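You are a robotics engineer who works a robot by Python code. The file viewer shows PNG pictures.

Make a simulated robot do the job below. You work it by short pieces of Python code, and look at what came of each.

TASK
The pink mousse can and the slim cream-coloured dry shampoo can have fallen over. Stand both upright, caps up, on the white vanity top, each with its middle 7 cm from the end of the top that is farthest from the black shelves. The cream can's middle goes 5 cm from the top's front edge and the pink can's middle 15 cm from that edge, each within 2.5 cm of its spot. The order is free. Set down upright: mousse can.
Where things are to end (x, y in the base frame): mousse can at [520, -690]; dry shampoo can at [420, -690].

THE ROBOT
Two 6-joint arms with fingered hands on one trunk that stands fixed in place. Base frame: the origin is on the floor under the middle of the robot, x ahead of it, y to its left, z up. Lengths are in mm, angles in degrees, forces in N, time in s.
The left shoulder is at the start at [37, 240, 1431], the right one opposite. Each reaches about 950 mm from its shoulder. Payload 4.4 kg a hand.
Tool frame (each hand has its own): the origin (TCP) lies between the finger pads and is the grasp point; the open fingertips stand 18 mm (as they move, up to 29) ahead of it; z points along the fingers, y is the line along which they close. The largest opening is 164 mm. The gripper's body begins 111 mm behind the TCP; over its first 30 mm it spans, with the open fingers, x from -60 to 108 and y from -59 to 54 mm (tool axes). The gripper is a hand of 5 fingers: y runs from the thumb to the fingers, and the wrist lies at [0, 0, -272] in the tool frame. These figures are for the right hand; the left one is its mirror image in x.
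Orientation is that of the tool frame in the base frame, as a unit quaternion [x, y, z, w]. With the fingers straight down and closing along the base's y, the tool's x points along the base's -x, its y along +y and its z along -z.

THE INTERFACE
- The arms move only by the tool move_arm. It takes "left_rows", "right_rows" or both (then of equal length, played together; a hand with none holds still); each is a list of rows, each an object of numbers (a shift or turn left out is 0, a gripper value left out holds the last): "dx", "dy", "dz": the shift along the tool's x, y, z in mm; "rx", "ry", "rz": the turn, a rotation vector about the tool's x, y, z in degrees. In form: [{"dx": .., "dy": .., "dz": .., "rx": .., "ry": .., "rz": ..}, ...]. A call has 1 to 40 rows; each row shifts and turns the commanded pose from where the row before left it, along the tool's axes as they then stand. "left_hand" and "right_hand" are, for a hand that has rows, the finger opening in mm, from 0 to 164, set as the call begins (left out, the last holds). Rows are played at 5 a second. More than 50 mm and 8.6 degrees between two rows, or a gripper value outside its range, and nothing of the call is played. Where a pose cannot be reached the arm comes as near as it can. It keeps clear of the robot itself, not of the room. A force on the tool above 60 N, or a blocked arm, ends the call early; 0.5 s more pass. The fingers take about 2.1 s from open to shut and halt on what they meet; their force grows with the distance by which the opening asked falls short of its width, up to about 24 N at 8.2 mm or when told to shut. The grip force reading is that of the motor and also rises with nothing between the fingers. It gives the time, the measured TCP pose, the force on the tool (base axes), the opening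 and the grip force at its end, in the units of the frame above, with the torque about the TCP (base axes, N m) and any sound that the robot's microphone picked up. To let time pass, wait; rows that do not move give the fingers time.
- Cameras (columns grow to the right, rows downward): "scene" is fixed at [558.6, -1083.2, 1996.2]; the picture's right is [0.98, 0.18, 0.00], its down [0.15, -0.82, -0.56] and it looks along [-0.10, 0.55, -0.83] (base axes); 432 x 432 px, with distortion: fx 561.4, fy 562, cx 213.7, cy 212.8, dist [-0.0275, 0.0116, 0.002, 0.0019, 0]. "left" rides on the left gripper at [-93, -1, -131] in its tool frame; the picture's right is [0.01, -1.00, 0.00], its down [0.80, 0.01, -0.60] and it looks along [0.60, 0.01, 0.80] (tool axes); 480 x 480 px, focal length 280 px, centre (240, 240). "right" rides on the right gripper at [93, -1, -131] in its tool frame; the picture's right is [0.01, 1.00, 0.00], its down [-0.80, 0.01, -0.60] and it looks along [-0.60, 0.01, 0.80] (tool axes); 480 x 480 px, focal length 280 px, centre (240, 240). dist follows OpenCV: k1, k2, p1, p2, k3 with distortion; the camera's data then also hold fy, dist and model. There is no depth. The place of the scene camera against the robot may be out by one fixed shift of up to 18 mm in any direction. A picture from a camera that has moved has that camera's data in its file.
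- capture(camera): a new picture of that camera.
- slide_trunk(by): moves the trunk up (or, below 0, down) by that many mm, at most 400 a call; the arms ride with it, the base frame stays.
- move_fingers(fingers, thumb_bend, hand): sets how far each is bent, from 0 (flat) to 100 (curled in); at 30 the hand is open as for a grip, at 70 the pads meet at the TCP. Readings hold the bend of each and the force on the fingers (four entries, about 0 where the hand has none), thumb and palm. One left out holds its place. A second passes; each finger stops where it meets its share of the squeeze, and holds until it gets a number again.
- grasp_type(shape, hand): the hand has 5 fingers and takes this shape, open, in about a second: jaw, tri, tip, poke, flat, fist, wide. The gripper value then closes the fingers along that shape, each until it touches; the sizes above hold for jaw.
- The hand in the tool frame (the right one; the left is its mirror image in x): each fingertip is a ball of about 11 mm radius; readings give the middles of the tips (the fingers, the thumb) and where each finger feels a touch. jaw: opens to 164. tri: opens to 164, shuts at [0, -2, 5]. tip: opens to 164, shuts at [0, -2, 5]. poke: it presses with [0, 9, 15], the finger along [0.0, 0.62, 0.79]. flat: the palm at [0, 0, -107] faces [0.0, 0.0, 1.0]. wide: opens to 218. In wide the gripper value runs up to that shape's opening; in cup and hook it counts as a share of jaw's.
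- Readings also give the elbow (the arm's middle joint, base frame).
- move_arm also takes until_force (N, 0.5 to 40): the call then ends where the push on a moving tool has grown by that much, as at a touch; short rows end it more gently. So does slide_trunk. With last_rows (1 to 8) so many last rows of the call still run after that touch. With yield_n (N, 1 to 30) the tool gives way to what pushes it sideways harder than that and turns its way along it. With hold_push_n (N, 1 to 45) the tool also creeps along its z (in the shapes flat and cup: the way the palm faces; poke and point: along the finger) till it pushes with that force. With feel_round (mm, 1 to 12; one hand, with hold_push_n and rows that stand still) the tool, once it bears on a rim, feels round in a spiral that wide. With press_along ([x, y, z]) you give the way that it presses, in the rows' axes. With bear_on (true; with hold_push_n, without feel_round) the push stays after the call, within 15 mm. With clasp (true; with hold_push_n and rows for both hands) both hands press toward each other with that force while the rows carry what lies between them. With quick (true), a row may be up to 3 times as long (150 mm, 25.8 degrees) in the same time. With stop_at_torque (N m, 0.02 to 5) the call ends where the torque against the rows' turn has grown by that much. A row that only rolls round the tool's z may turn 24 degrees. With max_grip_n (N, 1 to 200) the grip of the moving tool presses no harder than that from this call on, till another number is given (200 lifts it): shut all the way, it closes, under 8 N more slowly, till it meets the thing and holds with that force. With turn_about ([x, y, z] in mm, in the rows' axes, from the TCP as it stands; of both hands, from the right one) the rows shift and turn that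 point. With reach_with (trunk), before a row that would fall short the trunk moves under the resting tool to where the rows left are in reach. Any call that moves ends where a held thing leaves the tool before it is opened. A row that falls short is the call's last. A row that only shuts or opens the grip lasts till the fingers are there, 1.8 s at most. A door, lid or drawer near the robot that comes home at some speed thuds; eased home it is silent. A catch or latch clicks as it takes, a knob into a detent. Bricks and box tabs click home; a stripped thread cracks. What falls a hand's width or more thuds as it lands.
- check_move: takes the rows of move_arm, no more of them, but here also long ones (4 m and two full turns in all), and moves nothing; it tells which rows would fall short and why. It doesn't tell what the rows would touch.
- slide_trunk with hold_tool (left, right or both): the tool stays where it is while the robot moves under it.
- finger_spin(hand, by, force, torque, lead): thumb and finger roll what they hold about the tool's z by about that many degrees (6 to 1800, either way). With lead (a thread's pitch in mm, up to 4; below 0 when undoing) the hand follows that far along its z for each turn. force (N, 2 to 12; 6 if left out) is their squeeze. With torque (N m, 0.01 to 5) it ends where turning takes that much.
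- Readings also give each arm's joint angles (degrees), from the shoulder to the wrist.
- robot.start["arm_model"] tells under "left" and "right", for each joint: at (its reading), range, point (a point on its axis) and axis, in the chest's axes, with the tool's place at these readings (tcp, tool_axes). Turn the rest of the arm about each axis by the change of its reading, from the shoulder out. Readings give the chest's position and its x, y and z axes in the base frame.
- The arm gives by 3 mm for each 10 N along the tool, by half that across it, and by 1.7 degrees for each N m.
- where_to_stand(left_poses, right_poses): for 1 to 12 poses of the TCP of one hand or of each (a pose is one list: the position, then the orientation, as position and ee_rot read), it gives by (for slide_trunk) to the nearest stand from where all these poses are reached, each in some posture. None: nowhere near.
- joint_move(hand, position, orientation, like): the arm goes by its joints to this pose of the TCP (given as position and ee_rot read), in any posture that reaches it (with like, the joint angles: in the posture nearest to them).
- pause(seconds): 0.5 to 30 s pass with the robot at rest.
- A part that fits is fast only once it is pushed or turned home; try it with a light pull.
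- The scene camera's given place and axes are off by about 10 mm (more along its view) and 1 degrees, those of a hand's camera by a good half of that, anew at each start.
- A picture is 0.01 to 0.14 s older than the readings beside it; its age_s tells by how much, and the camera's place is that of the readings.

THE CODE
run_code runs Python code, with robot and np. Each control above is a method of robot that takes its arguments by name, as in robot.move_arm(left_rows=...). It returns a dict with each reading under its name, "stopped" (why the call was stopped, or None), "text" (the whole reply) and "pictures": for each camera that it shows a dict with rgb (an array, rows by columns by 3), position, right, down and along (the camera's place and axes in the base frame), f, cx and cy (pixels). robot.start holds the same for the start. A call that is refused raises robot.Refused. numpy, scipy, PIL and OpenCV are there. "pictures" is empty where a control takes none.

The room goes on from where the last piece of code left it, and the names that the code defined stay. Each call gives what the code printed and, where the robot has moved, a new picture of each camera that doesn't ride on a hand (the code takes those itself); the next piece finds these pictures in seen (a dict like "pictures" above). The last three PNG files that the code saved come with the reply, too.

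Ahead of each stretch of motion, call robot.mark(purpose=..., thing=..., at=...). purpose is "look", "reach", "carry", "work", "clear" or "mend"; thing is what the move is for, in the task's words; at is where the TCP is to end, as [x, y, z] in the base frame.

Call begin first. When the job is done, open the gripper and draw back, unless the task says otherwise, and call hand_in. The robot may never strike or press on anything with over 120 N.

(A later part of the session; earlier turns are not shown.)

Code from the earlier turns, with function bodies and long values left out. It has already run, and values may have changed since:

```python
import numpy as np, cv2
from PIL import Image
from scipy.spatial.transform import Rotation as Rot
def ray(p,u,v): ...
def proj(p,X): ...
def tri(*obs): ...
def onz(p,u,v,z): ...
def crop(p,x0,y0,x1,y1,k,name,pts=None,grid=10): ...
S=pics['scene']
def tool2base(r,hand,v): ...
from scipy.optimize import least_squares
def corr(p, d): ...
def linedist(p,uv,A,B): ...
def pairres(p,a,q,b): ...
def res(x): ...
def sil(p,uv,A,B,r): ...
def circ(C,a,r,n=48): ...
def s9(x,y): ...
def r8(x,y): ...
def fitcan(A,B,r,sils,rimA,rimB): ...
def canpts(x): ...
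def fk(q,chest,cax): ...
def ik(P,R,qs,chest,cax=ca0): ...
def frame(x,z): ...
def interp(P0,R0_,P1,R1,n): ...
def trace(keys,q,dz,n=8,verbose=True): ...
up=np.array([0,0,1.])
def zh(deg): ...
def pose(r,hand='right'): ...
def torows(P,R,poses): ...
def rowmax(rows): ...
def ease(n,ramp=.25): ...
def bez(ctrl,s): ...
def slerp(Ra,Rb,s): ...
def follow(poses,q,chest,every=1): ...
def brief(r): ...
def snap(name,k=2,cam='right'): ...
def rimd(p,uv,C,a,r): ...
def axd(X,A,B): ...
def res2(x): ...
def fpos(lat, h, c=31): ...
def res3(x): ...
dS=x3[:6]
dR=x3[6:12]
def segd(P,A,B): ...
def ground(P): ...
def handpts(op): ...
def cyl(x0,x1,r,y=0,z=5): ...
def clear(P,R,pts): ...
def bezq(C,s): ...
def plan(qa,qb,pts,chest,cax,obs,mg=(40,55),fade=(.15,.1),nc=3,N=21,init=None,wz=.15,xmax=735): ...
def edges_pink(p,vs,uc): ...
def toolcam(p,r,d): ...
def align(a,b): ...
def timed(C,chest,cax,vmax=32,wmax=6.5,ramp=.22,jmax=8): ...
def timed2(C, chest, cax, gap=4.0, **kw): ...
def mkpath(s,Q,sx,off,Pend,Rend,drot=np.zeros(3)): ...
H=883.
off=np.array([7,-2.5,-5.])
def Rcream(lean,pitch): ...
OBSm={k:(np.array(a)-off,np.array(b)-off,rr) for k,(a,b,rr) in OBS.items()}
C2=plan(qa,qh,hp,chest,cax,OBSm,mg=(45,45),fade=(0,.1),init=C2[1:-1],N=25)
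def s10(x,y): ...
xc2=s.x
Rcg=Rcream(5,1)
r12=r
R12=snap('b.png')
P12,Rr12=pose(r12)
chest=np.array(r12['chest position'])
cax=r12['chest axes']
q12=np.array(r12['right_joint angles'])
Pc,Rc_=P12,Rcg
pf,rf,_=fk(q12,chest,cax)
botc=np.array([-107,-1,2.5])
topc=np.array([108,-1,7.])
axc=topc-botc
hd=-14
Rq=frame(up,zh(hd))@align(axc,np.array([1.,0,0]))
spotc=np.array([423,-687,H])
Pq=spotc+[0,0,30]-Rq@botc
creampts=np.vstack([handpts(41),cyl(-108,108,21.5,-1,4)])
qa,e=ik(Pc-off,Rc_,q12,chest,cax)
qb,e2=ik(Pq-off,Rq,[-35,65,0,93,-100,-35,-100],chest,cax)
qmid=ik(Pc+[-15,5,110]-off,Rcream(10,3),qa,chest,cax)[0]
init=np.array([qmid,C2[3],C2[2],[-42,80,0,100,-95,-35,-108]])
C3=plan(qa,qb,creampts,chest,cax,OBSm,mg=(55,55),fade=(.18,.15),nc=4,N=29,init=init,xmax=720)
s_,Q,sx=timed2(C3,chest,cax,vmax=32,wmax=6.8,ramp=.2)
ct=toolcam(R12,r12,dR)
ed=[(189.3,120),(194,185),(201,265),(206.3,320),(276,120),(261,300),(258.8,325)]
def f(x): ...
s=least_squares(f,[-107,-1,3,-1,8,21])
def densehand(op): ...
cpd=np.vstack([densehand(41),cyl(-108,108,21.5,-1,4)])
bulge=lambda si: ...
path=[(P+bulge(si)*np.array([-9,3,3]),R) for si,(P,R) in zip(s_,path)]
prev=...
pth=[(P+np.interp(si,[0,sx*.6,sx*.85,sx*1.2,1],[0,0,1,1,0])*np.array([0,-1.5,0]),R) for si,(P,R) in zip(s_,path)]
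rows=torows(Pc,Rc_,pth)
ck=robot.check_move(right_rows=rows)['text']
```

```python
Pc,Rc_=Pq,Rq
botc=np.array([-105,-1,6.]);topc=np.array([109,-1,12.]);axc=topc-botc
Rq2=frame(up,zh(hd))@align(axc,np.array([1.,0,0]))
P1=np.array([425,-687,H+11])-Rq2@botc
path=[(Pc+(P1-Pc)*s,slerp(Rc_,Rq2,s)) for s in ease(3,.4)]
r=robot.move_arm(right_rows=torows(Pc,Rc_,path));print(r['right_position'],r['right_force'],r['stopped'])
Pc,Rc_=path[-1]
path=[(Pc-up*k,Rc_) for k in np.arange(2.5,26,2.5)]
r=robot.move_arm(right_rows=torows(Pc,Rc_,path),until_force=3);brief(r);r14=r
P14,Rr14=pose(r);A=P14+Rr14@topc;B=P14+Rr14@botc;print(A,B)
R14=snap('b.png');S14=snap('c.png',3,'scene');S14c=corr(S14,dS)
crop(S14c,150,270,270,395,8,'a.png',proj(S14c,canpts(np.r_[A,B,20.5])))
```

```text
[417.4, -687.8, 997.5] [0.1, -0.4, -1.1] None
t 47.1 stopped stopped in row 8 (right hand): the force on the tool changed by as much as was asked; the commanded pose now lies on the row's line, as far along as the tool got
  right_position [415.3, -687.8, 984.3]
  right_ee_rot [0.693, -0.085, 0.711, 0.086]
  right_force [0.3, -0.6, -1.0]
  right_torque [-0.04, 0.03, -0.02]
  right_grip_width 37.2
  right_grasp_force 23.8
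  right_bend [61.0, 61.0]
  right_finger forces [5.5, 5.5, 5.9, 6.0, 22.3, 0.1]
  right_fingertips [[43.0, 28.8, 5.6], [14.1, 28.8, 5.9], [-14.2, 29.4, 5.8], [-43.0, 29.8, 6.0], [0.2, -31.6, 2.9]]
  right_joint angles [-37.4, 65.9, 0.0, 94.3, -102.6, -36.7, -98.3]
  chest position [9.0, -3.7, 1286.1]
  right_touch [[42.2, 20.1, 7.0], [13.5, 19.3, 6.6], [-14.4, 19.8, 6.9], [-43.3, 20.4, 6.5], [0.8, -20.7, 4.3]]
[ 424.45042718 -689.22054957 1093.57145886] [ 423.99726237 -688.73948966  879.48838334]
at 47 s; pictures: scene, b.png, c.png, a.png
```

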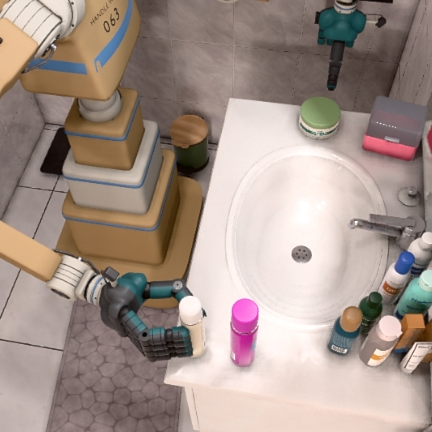

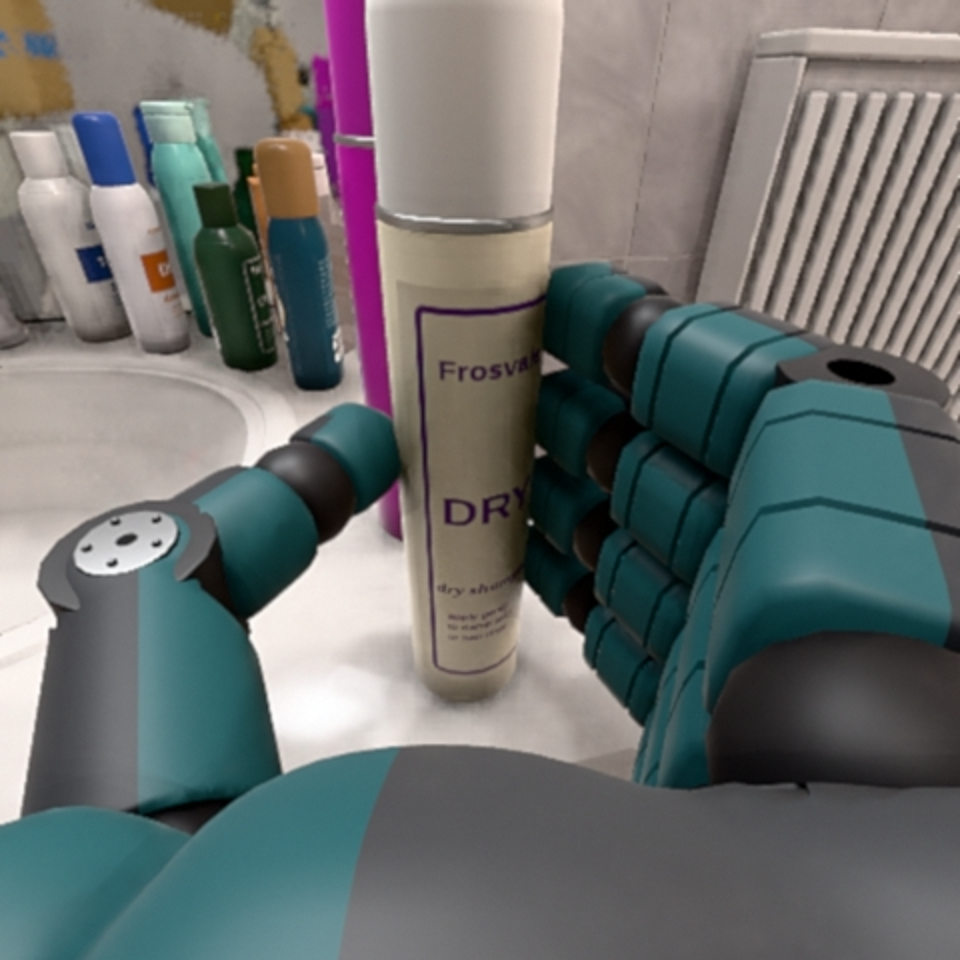

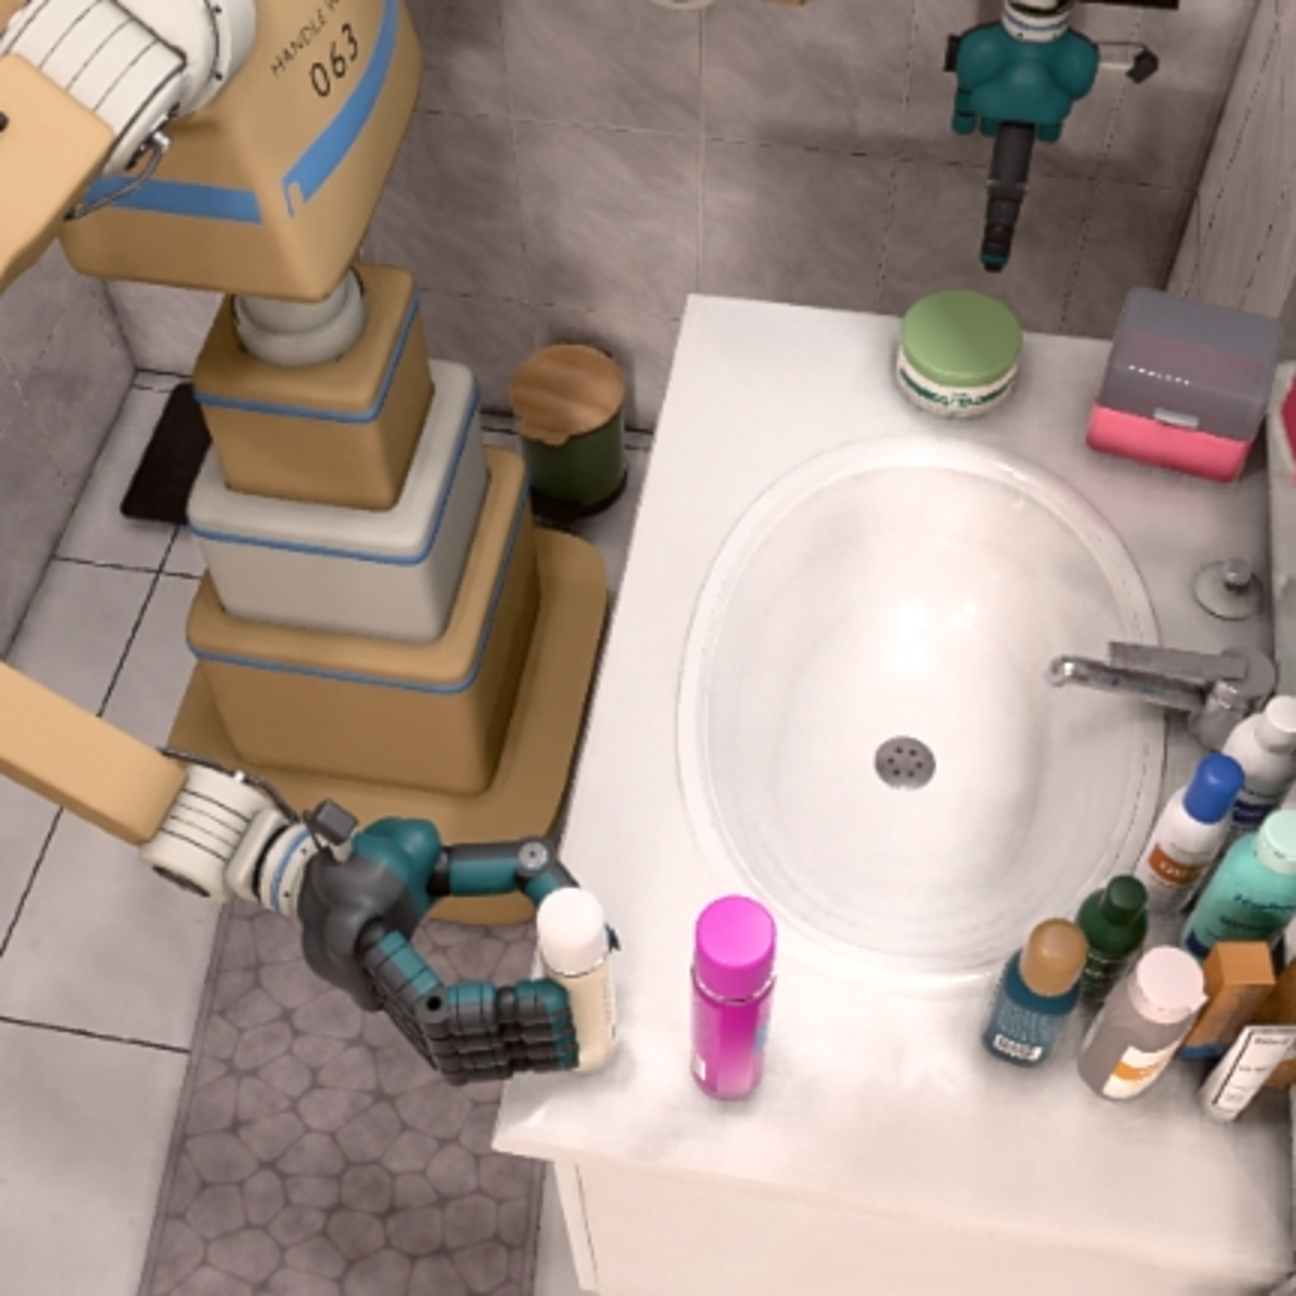

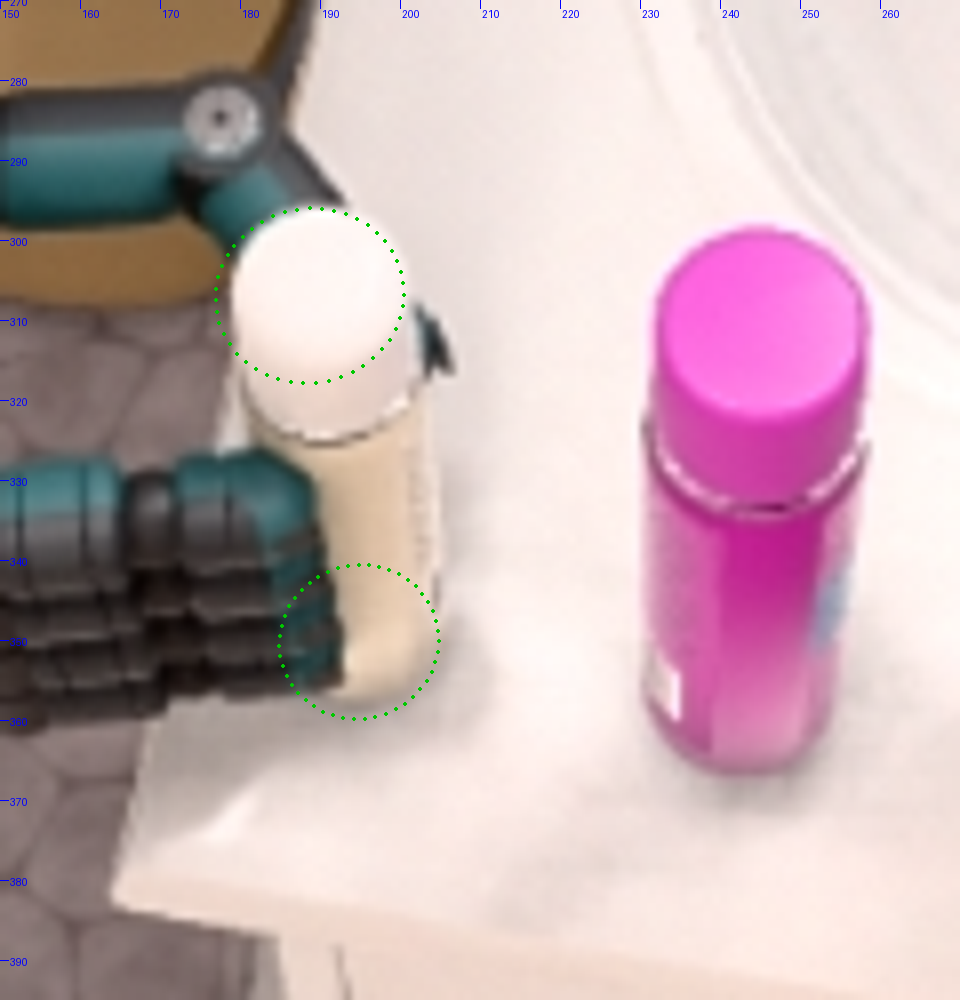

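```python
robot.mark(purpose='clear',thing='cream dry shampoo can',at=[323,-665,1000])
Pc,Rc_=P14,Rq2
Pd=Pc-up*0.8
Pb=Pc-95*zh(hd)+[0,0,15]
path=[(Pd,Rc_)]*3+[(bez([Pd,Pd-50*zh(hd),Pb],s),Rc_) for s in ease(7,.4)]
rows=torows(Pc,Rc_,path);ck=robot.check_move(right_rows=rows)['text'];print(ck)
if 'every row is in reach' in ck:
    r=robot.move_arm(right_rows=rows,right_hand=80);brief(r);r15=r
    R15=snap('b.png');S15=snap('c.png',3,'scene');S15c=corr(S15,dS)
    crop(S15c,150,270,270,395,8,'a.png',proj(S15c,np.vstack([circ(np.array([420,-690,H]),up,25,24),circ(np.array([520,-690,H]),up,25,24)])))
```

```text
every row is in reach
right fingertips at the last pose, as now bent (base frame): [[321.0, -692.0, 1042.0], [322.0, -693.0, 1013.0], [323.0, -693.0, 985.0], [323.0, -693.0, 956.0], [334.0, -633.0, 999.0]]
t 50.7 stopped None
  right_position [323.4, -664.0, 1000.1]
  right_ee_rot [0.693, -0.085, 0.711, 0.085]
  right_force [0.2, 0.2, -0.6]
  right_torque [0.0, 0.0, 0.0]
  right_grip_width 79.2
  right_grasp_force 0.1
  right_bend [51.0, 51.0]
  right_finger forces [0.0, 0.1, 0.2, 0.1, 0.0, 0.0]
  right_fingertips [[43.1, 51.2, 7.6], [14.0, 51.2, 6.9], [-13.7, 50.9, 6.6], [-42.9, 51.0, 7.2], [0.6, -53.9, 2.8]]
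  right_joint angles [-56.2, 72.5, 0.0, 103.7, -97.8, -52.4, -99.1]
  chest position [8.7, -3.7, 1287.1]
at 51 s; pictures: scene, b.png, c.png, a.png
```

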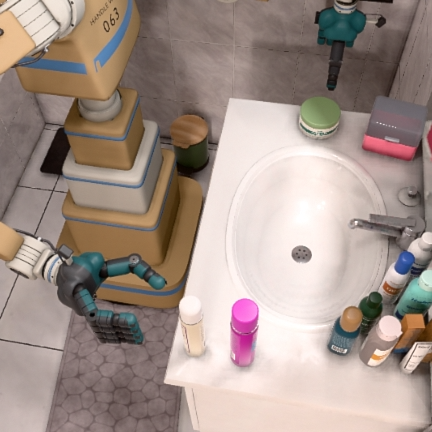

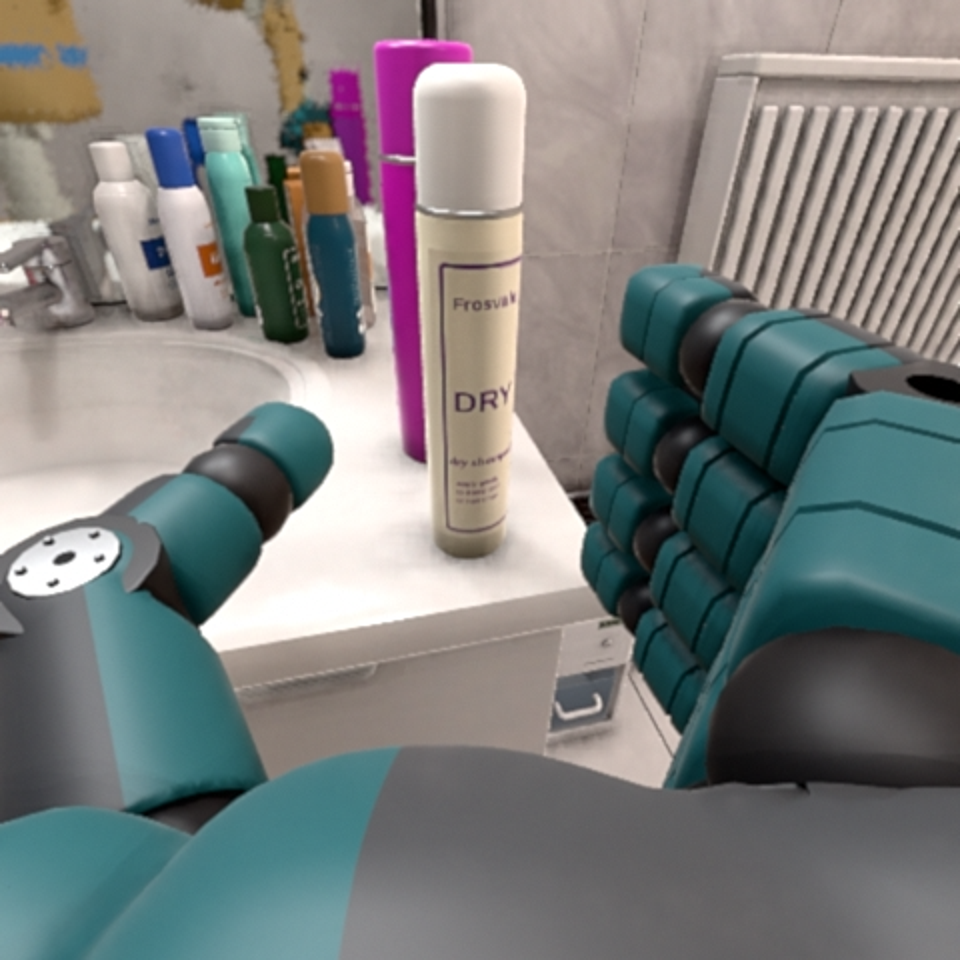

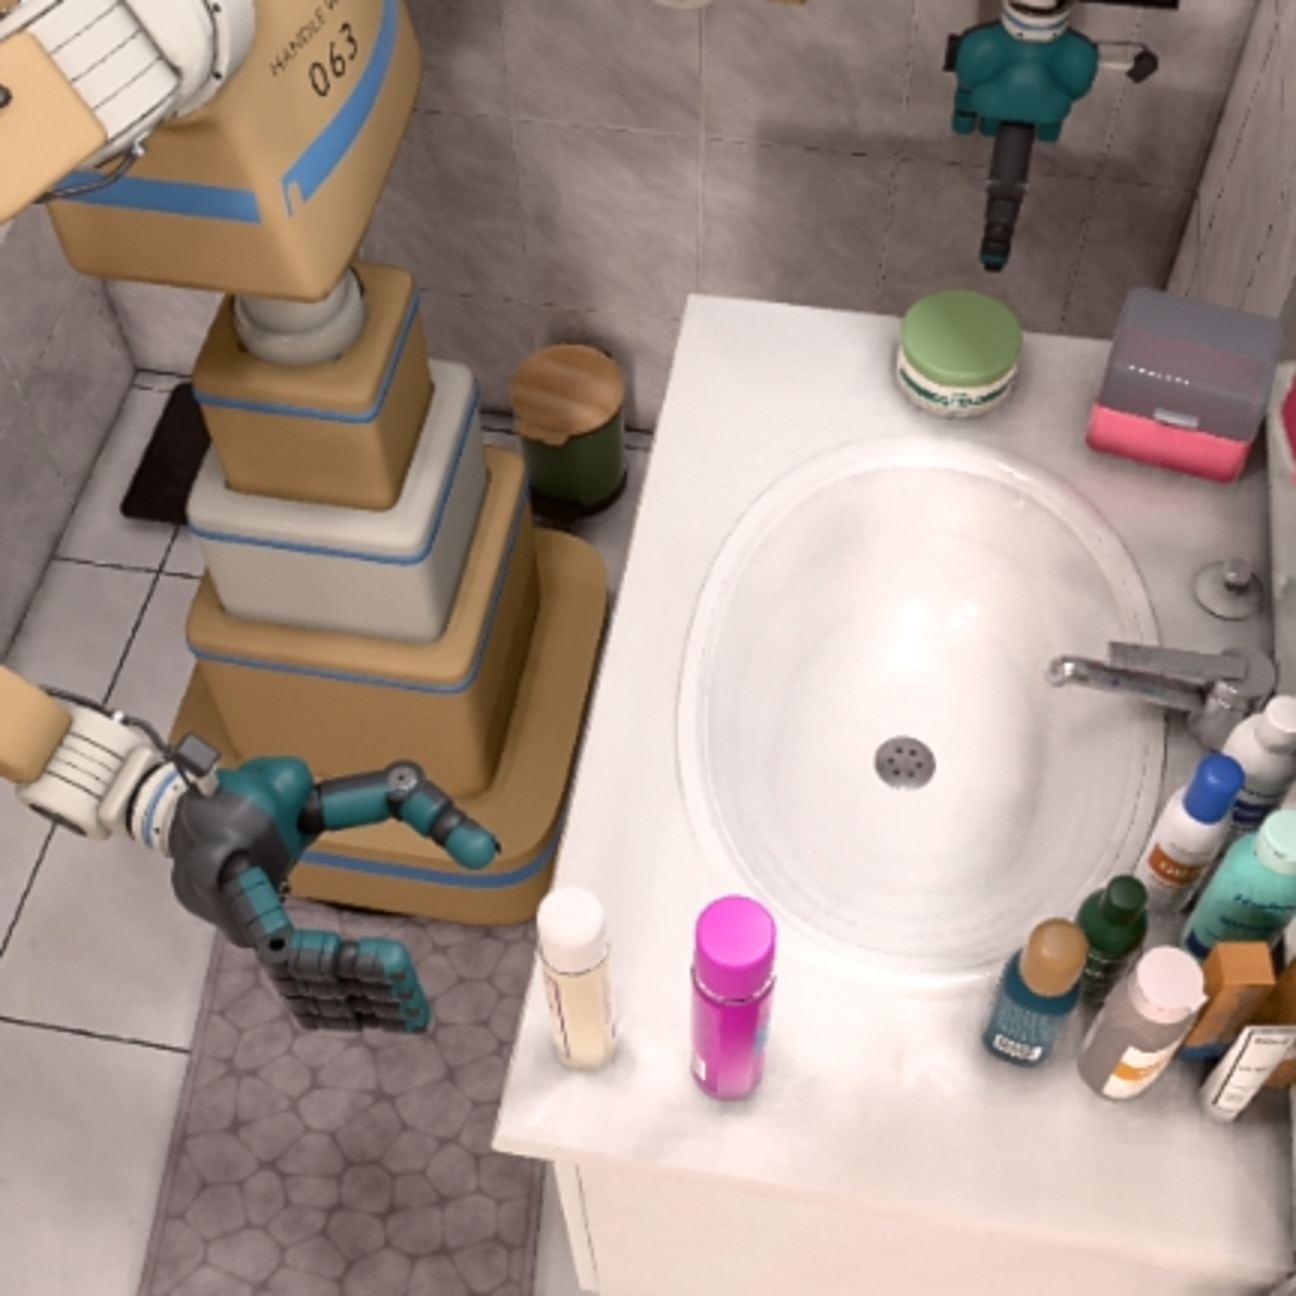

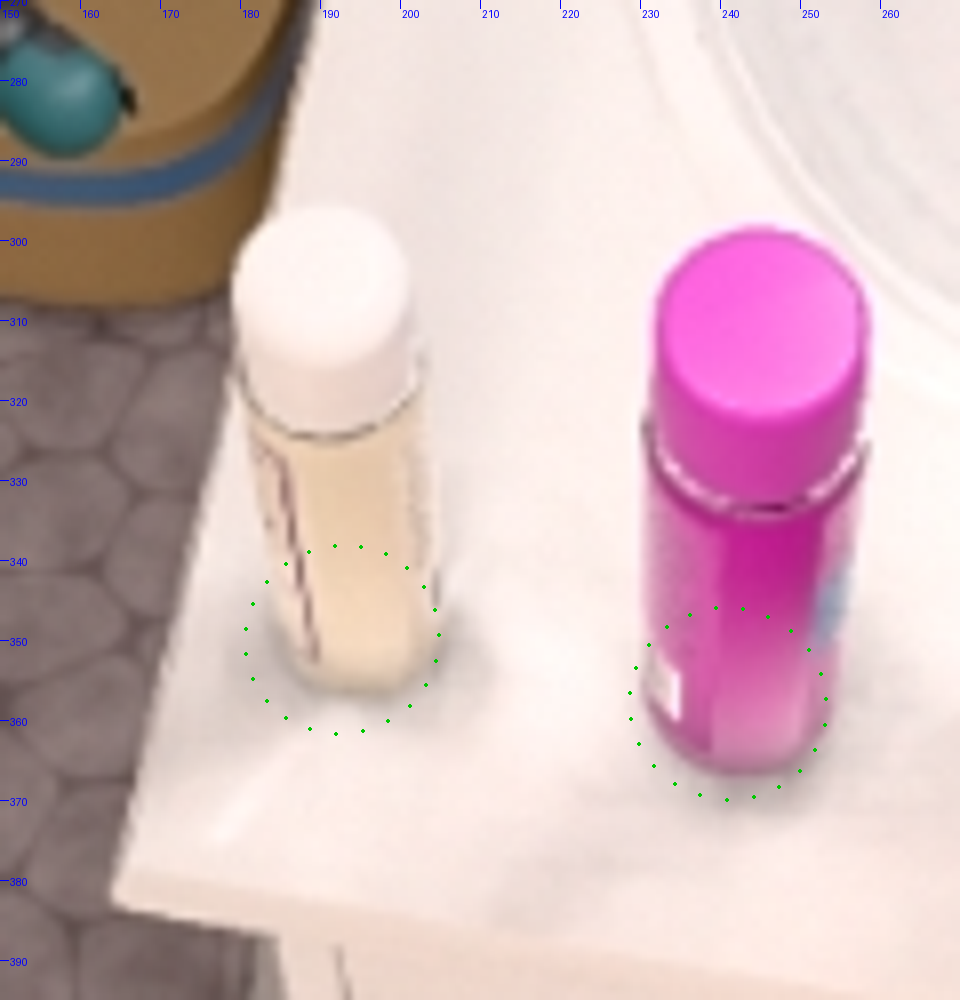

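```python
corner=onz(S15c,165,378.3,H)
for nm,uv in (('cream',(195.2,347.8)),('pink',(242.5,355.6))):
    p=onz(S15c,*uv,H);print(nm,p,'from front edge %.0f, from end %.0f'%(p[0]-corner[0],p[1]-corner[1]))
Image.fromarray(np.hstack([S['rgb'][80:,280:],S15['rgb'][80:,280:]])).resize((912,1056),Image.BICUBIC).save('a.png')
```

```text
cream [ 424.1 -685.   883. ] from front edge 47, from end 72
pink [ 522.3 -684.8  883. ] from front edge 145, from end 72
at 51 s; pictures: a.png
```

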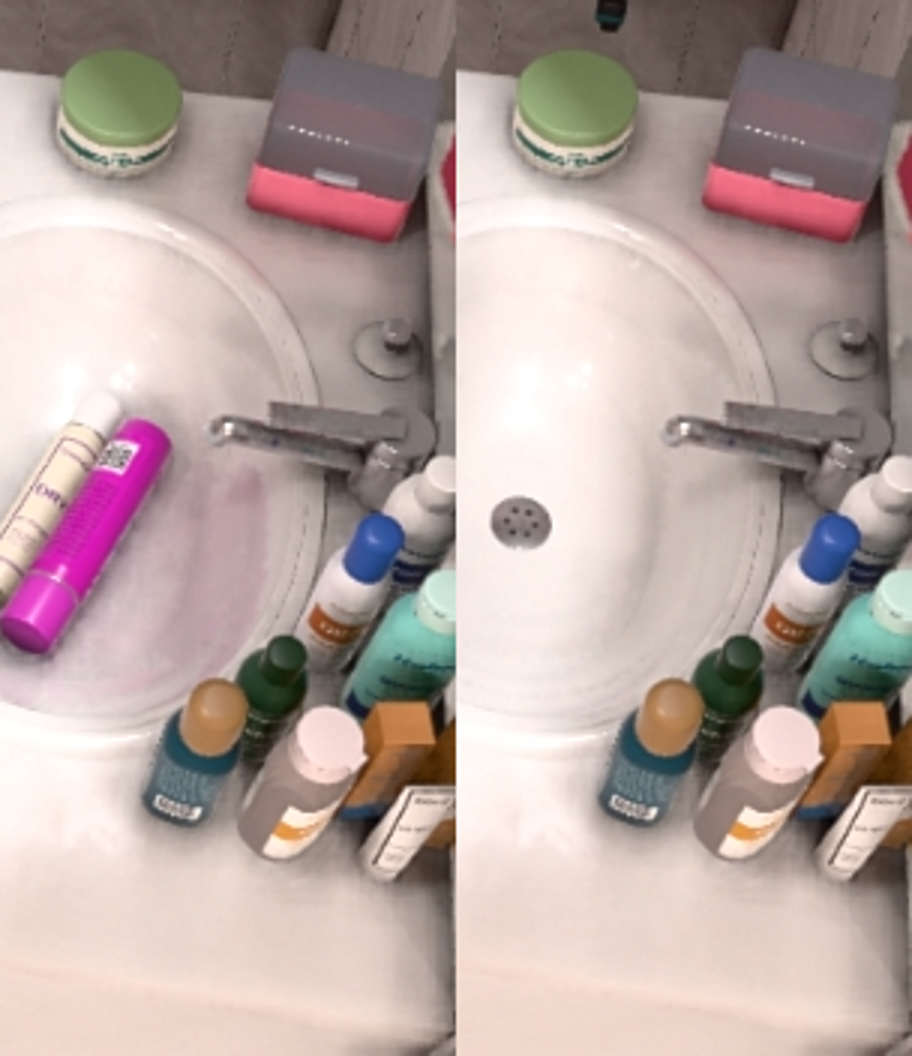

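Request:
hand_in()

```text
Handed in.
```

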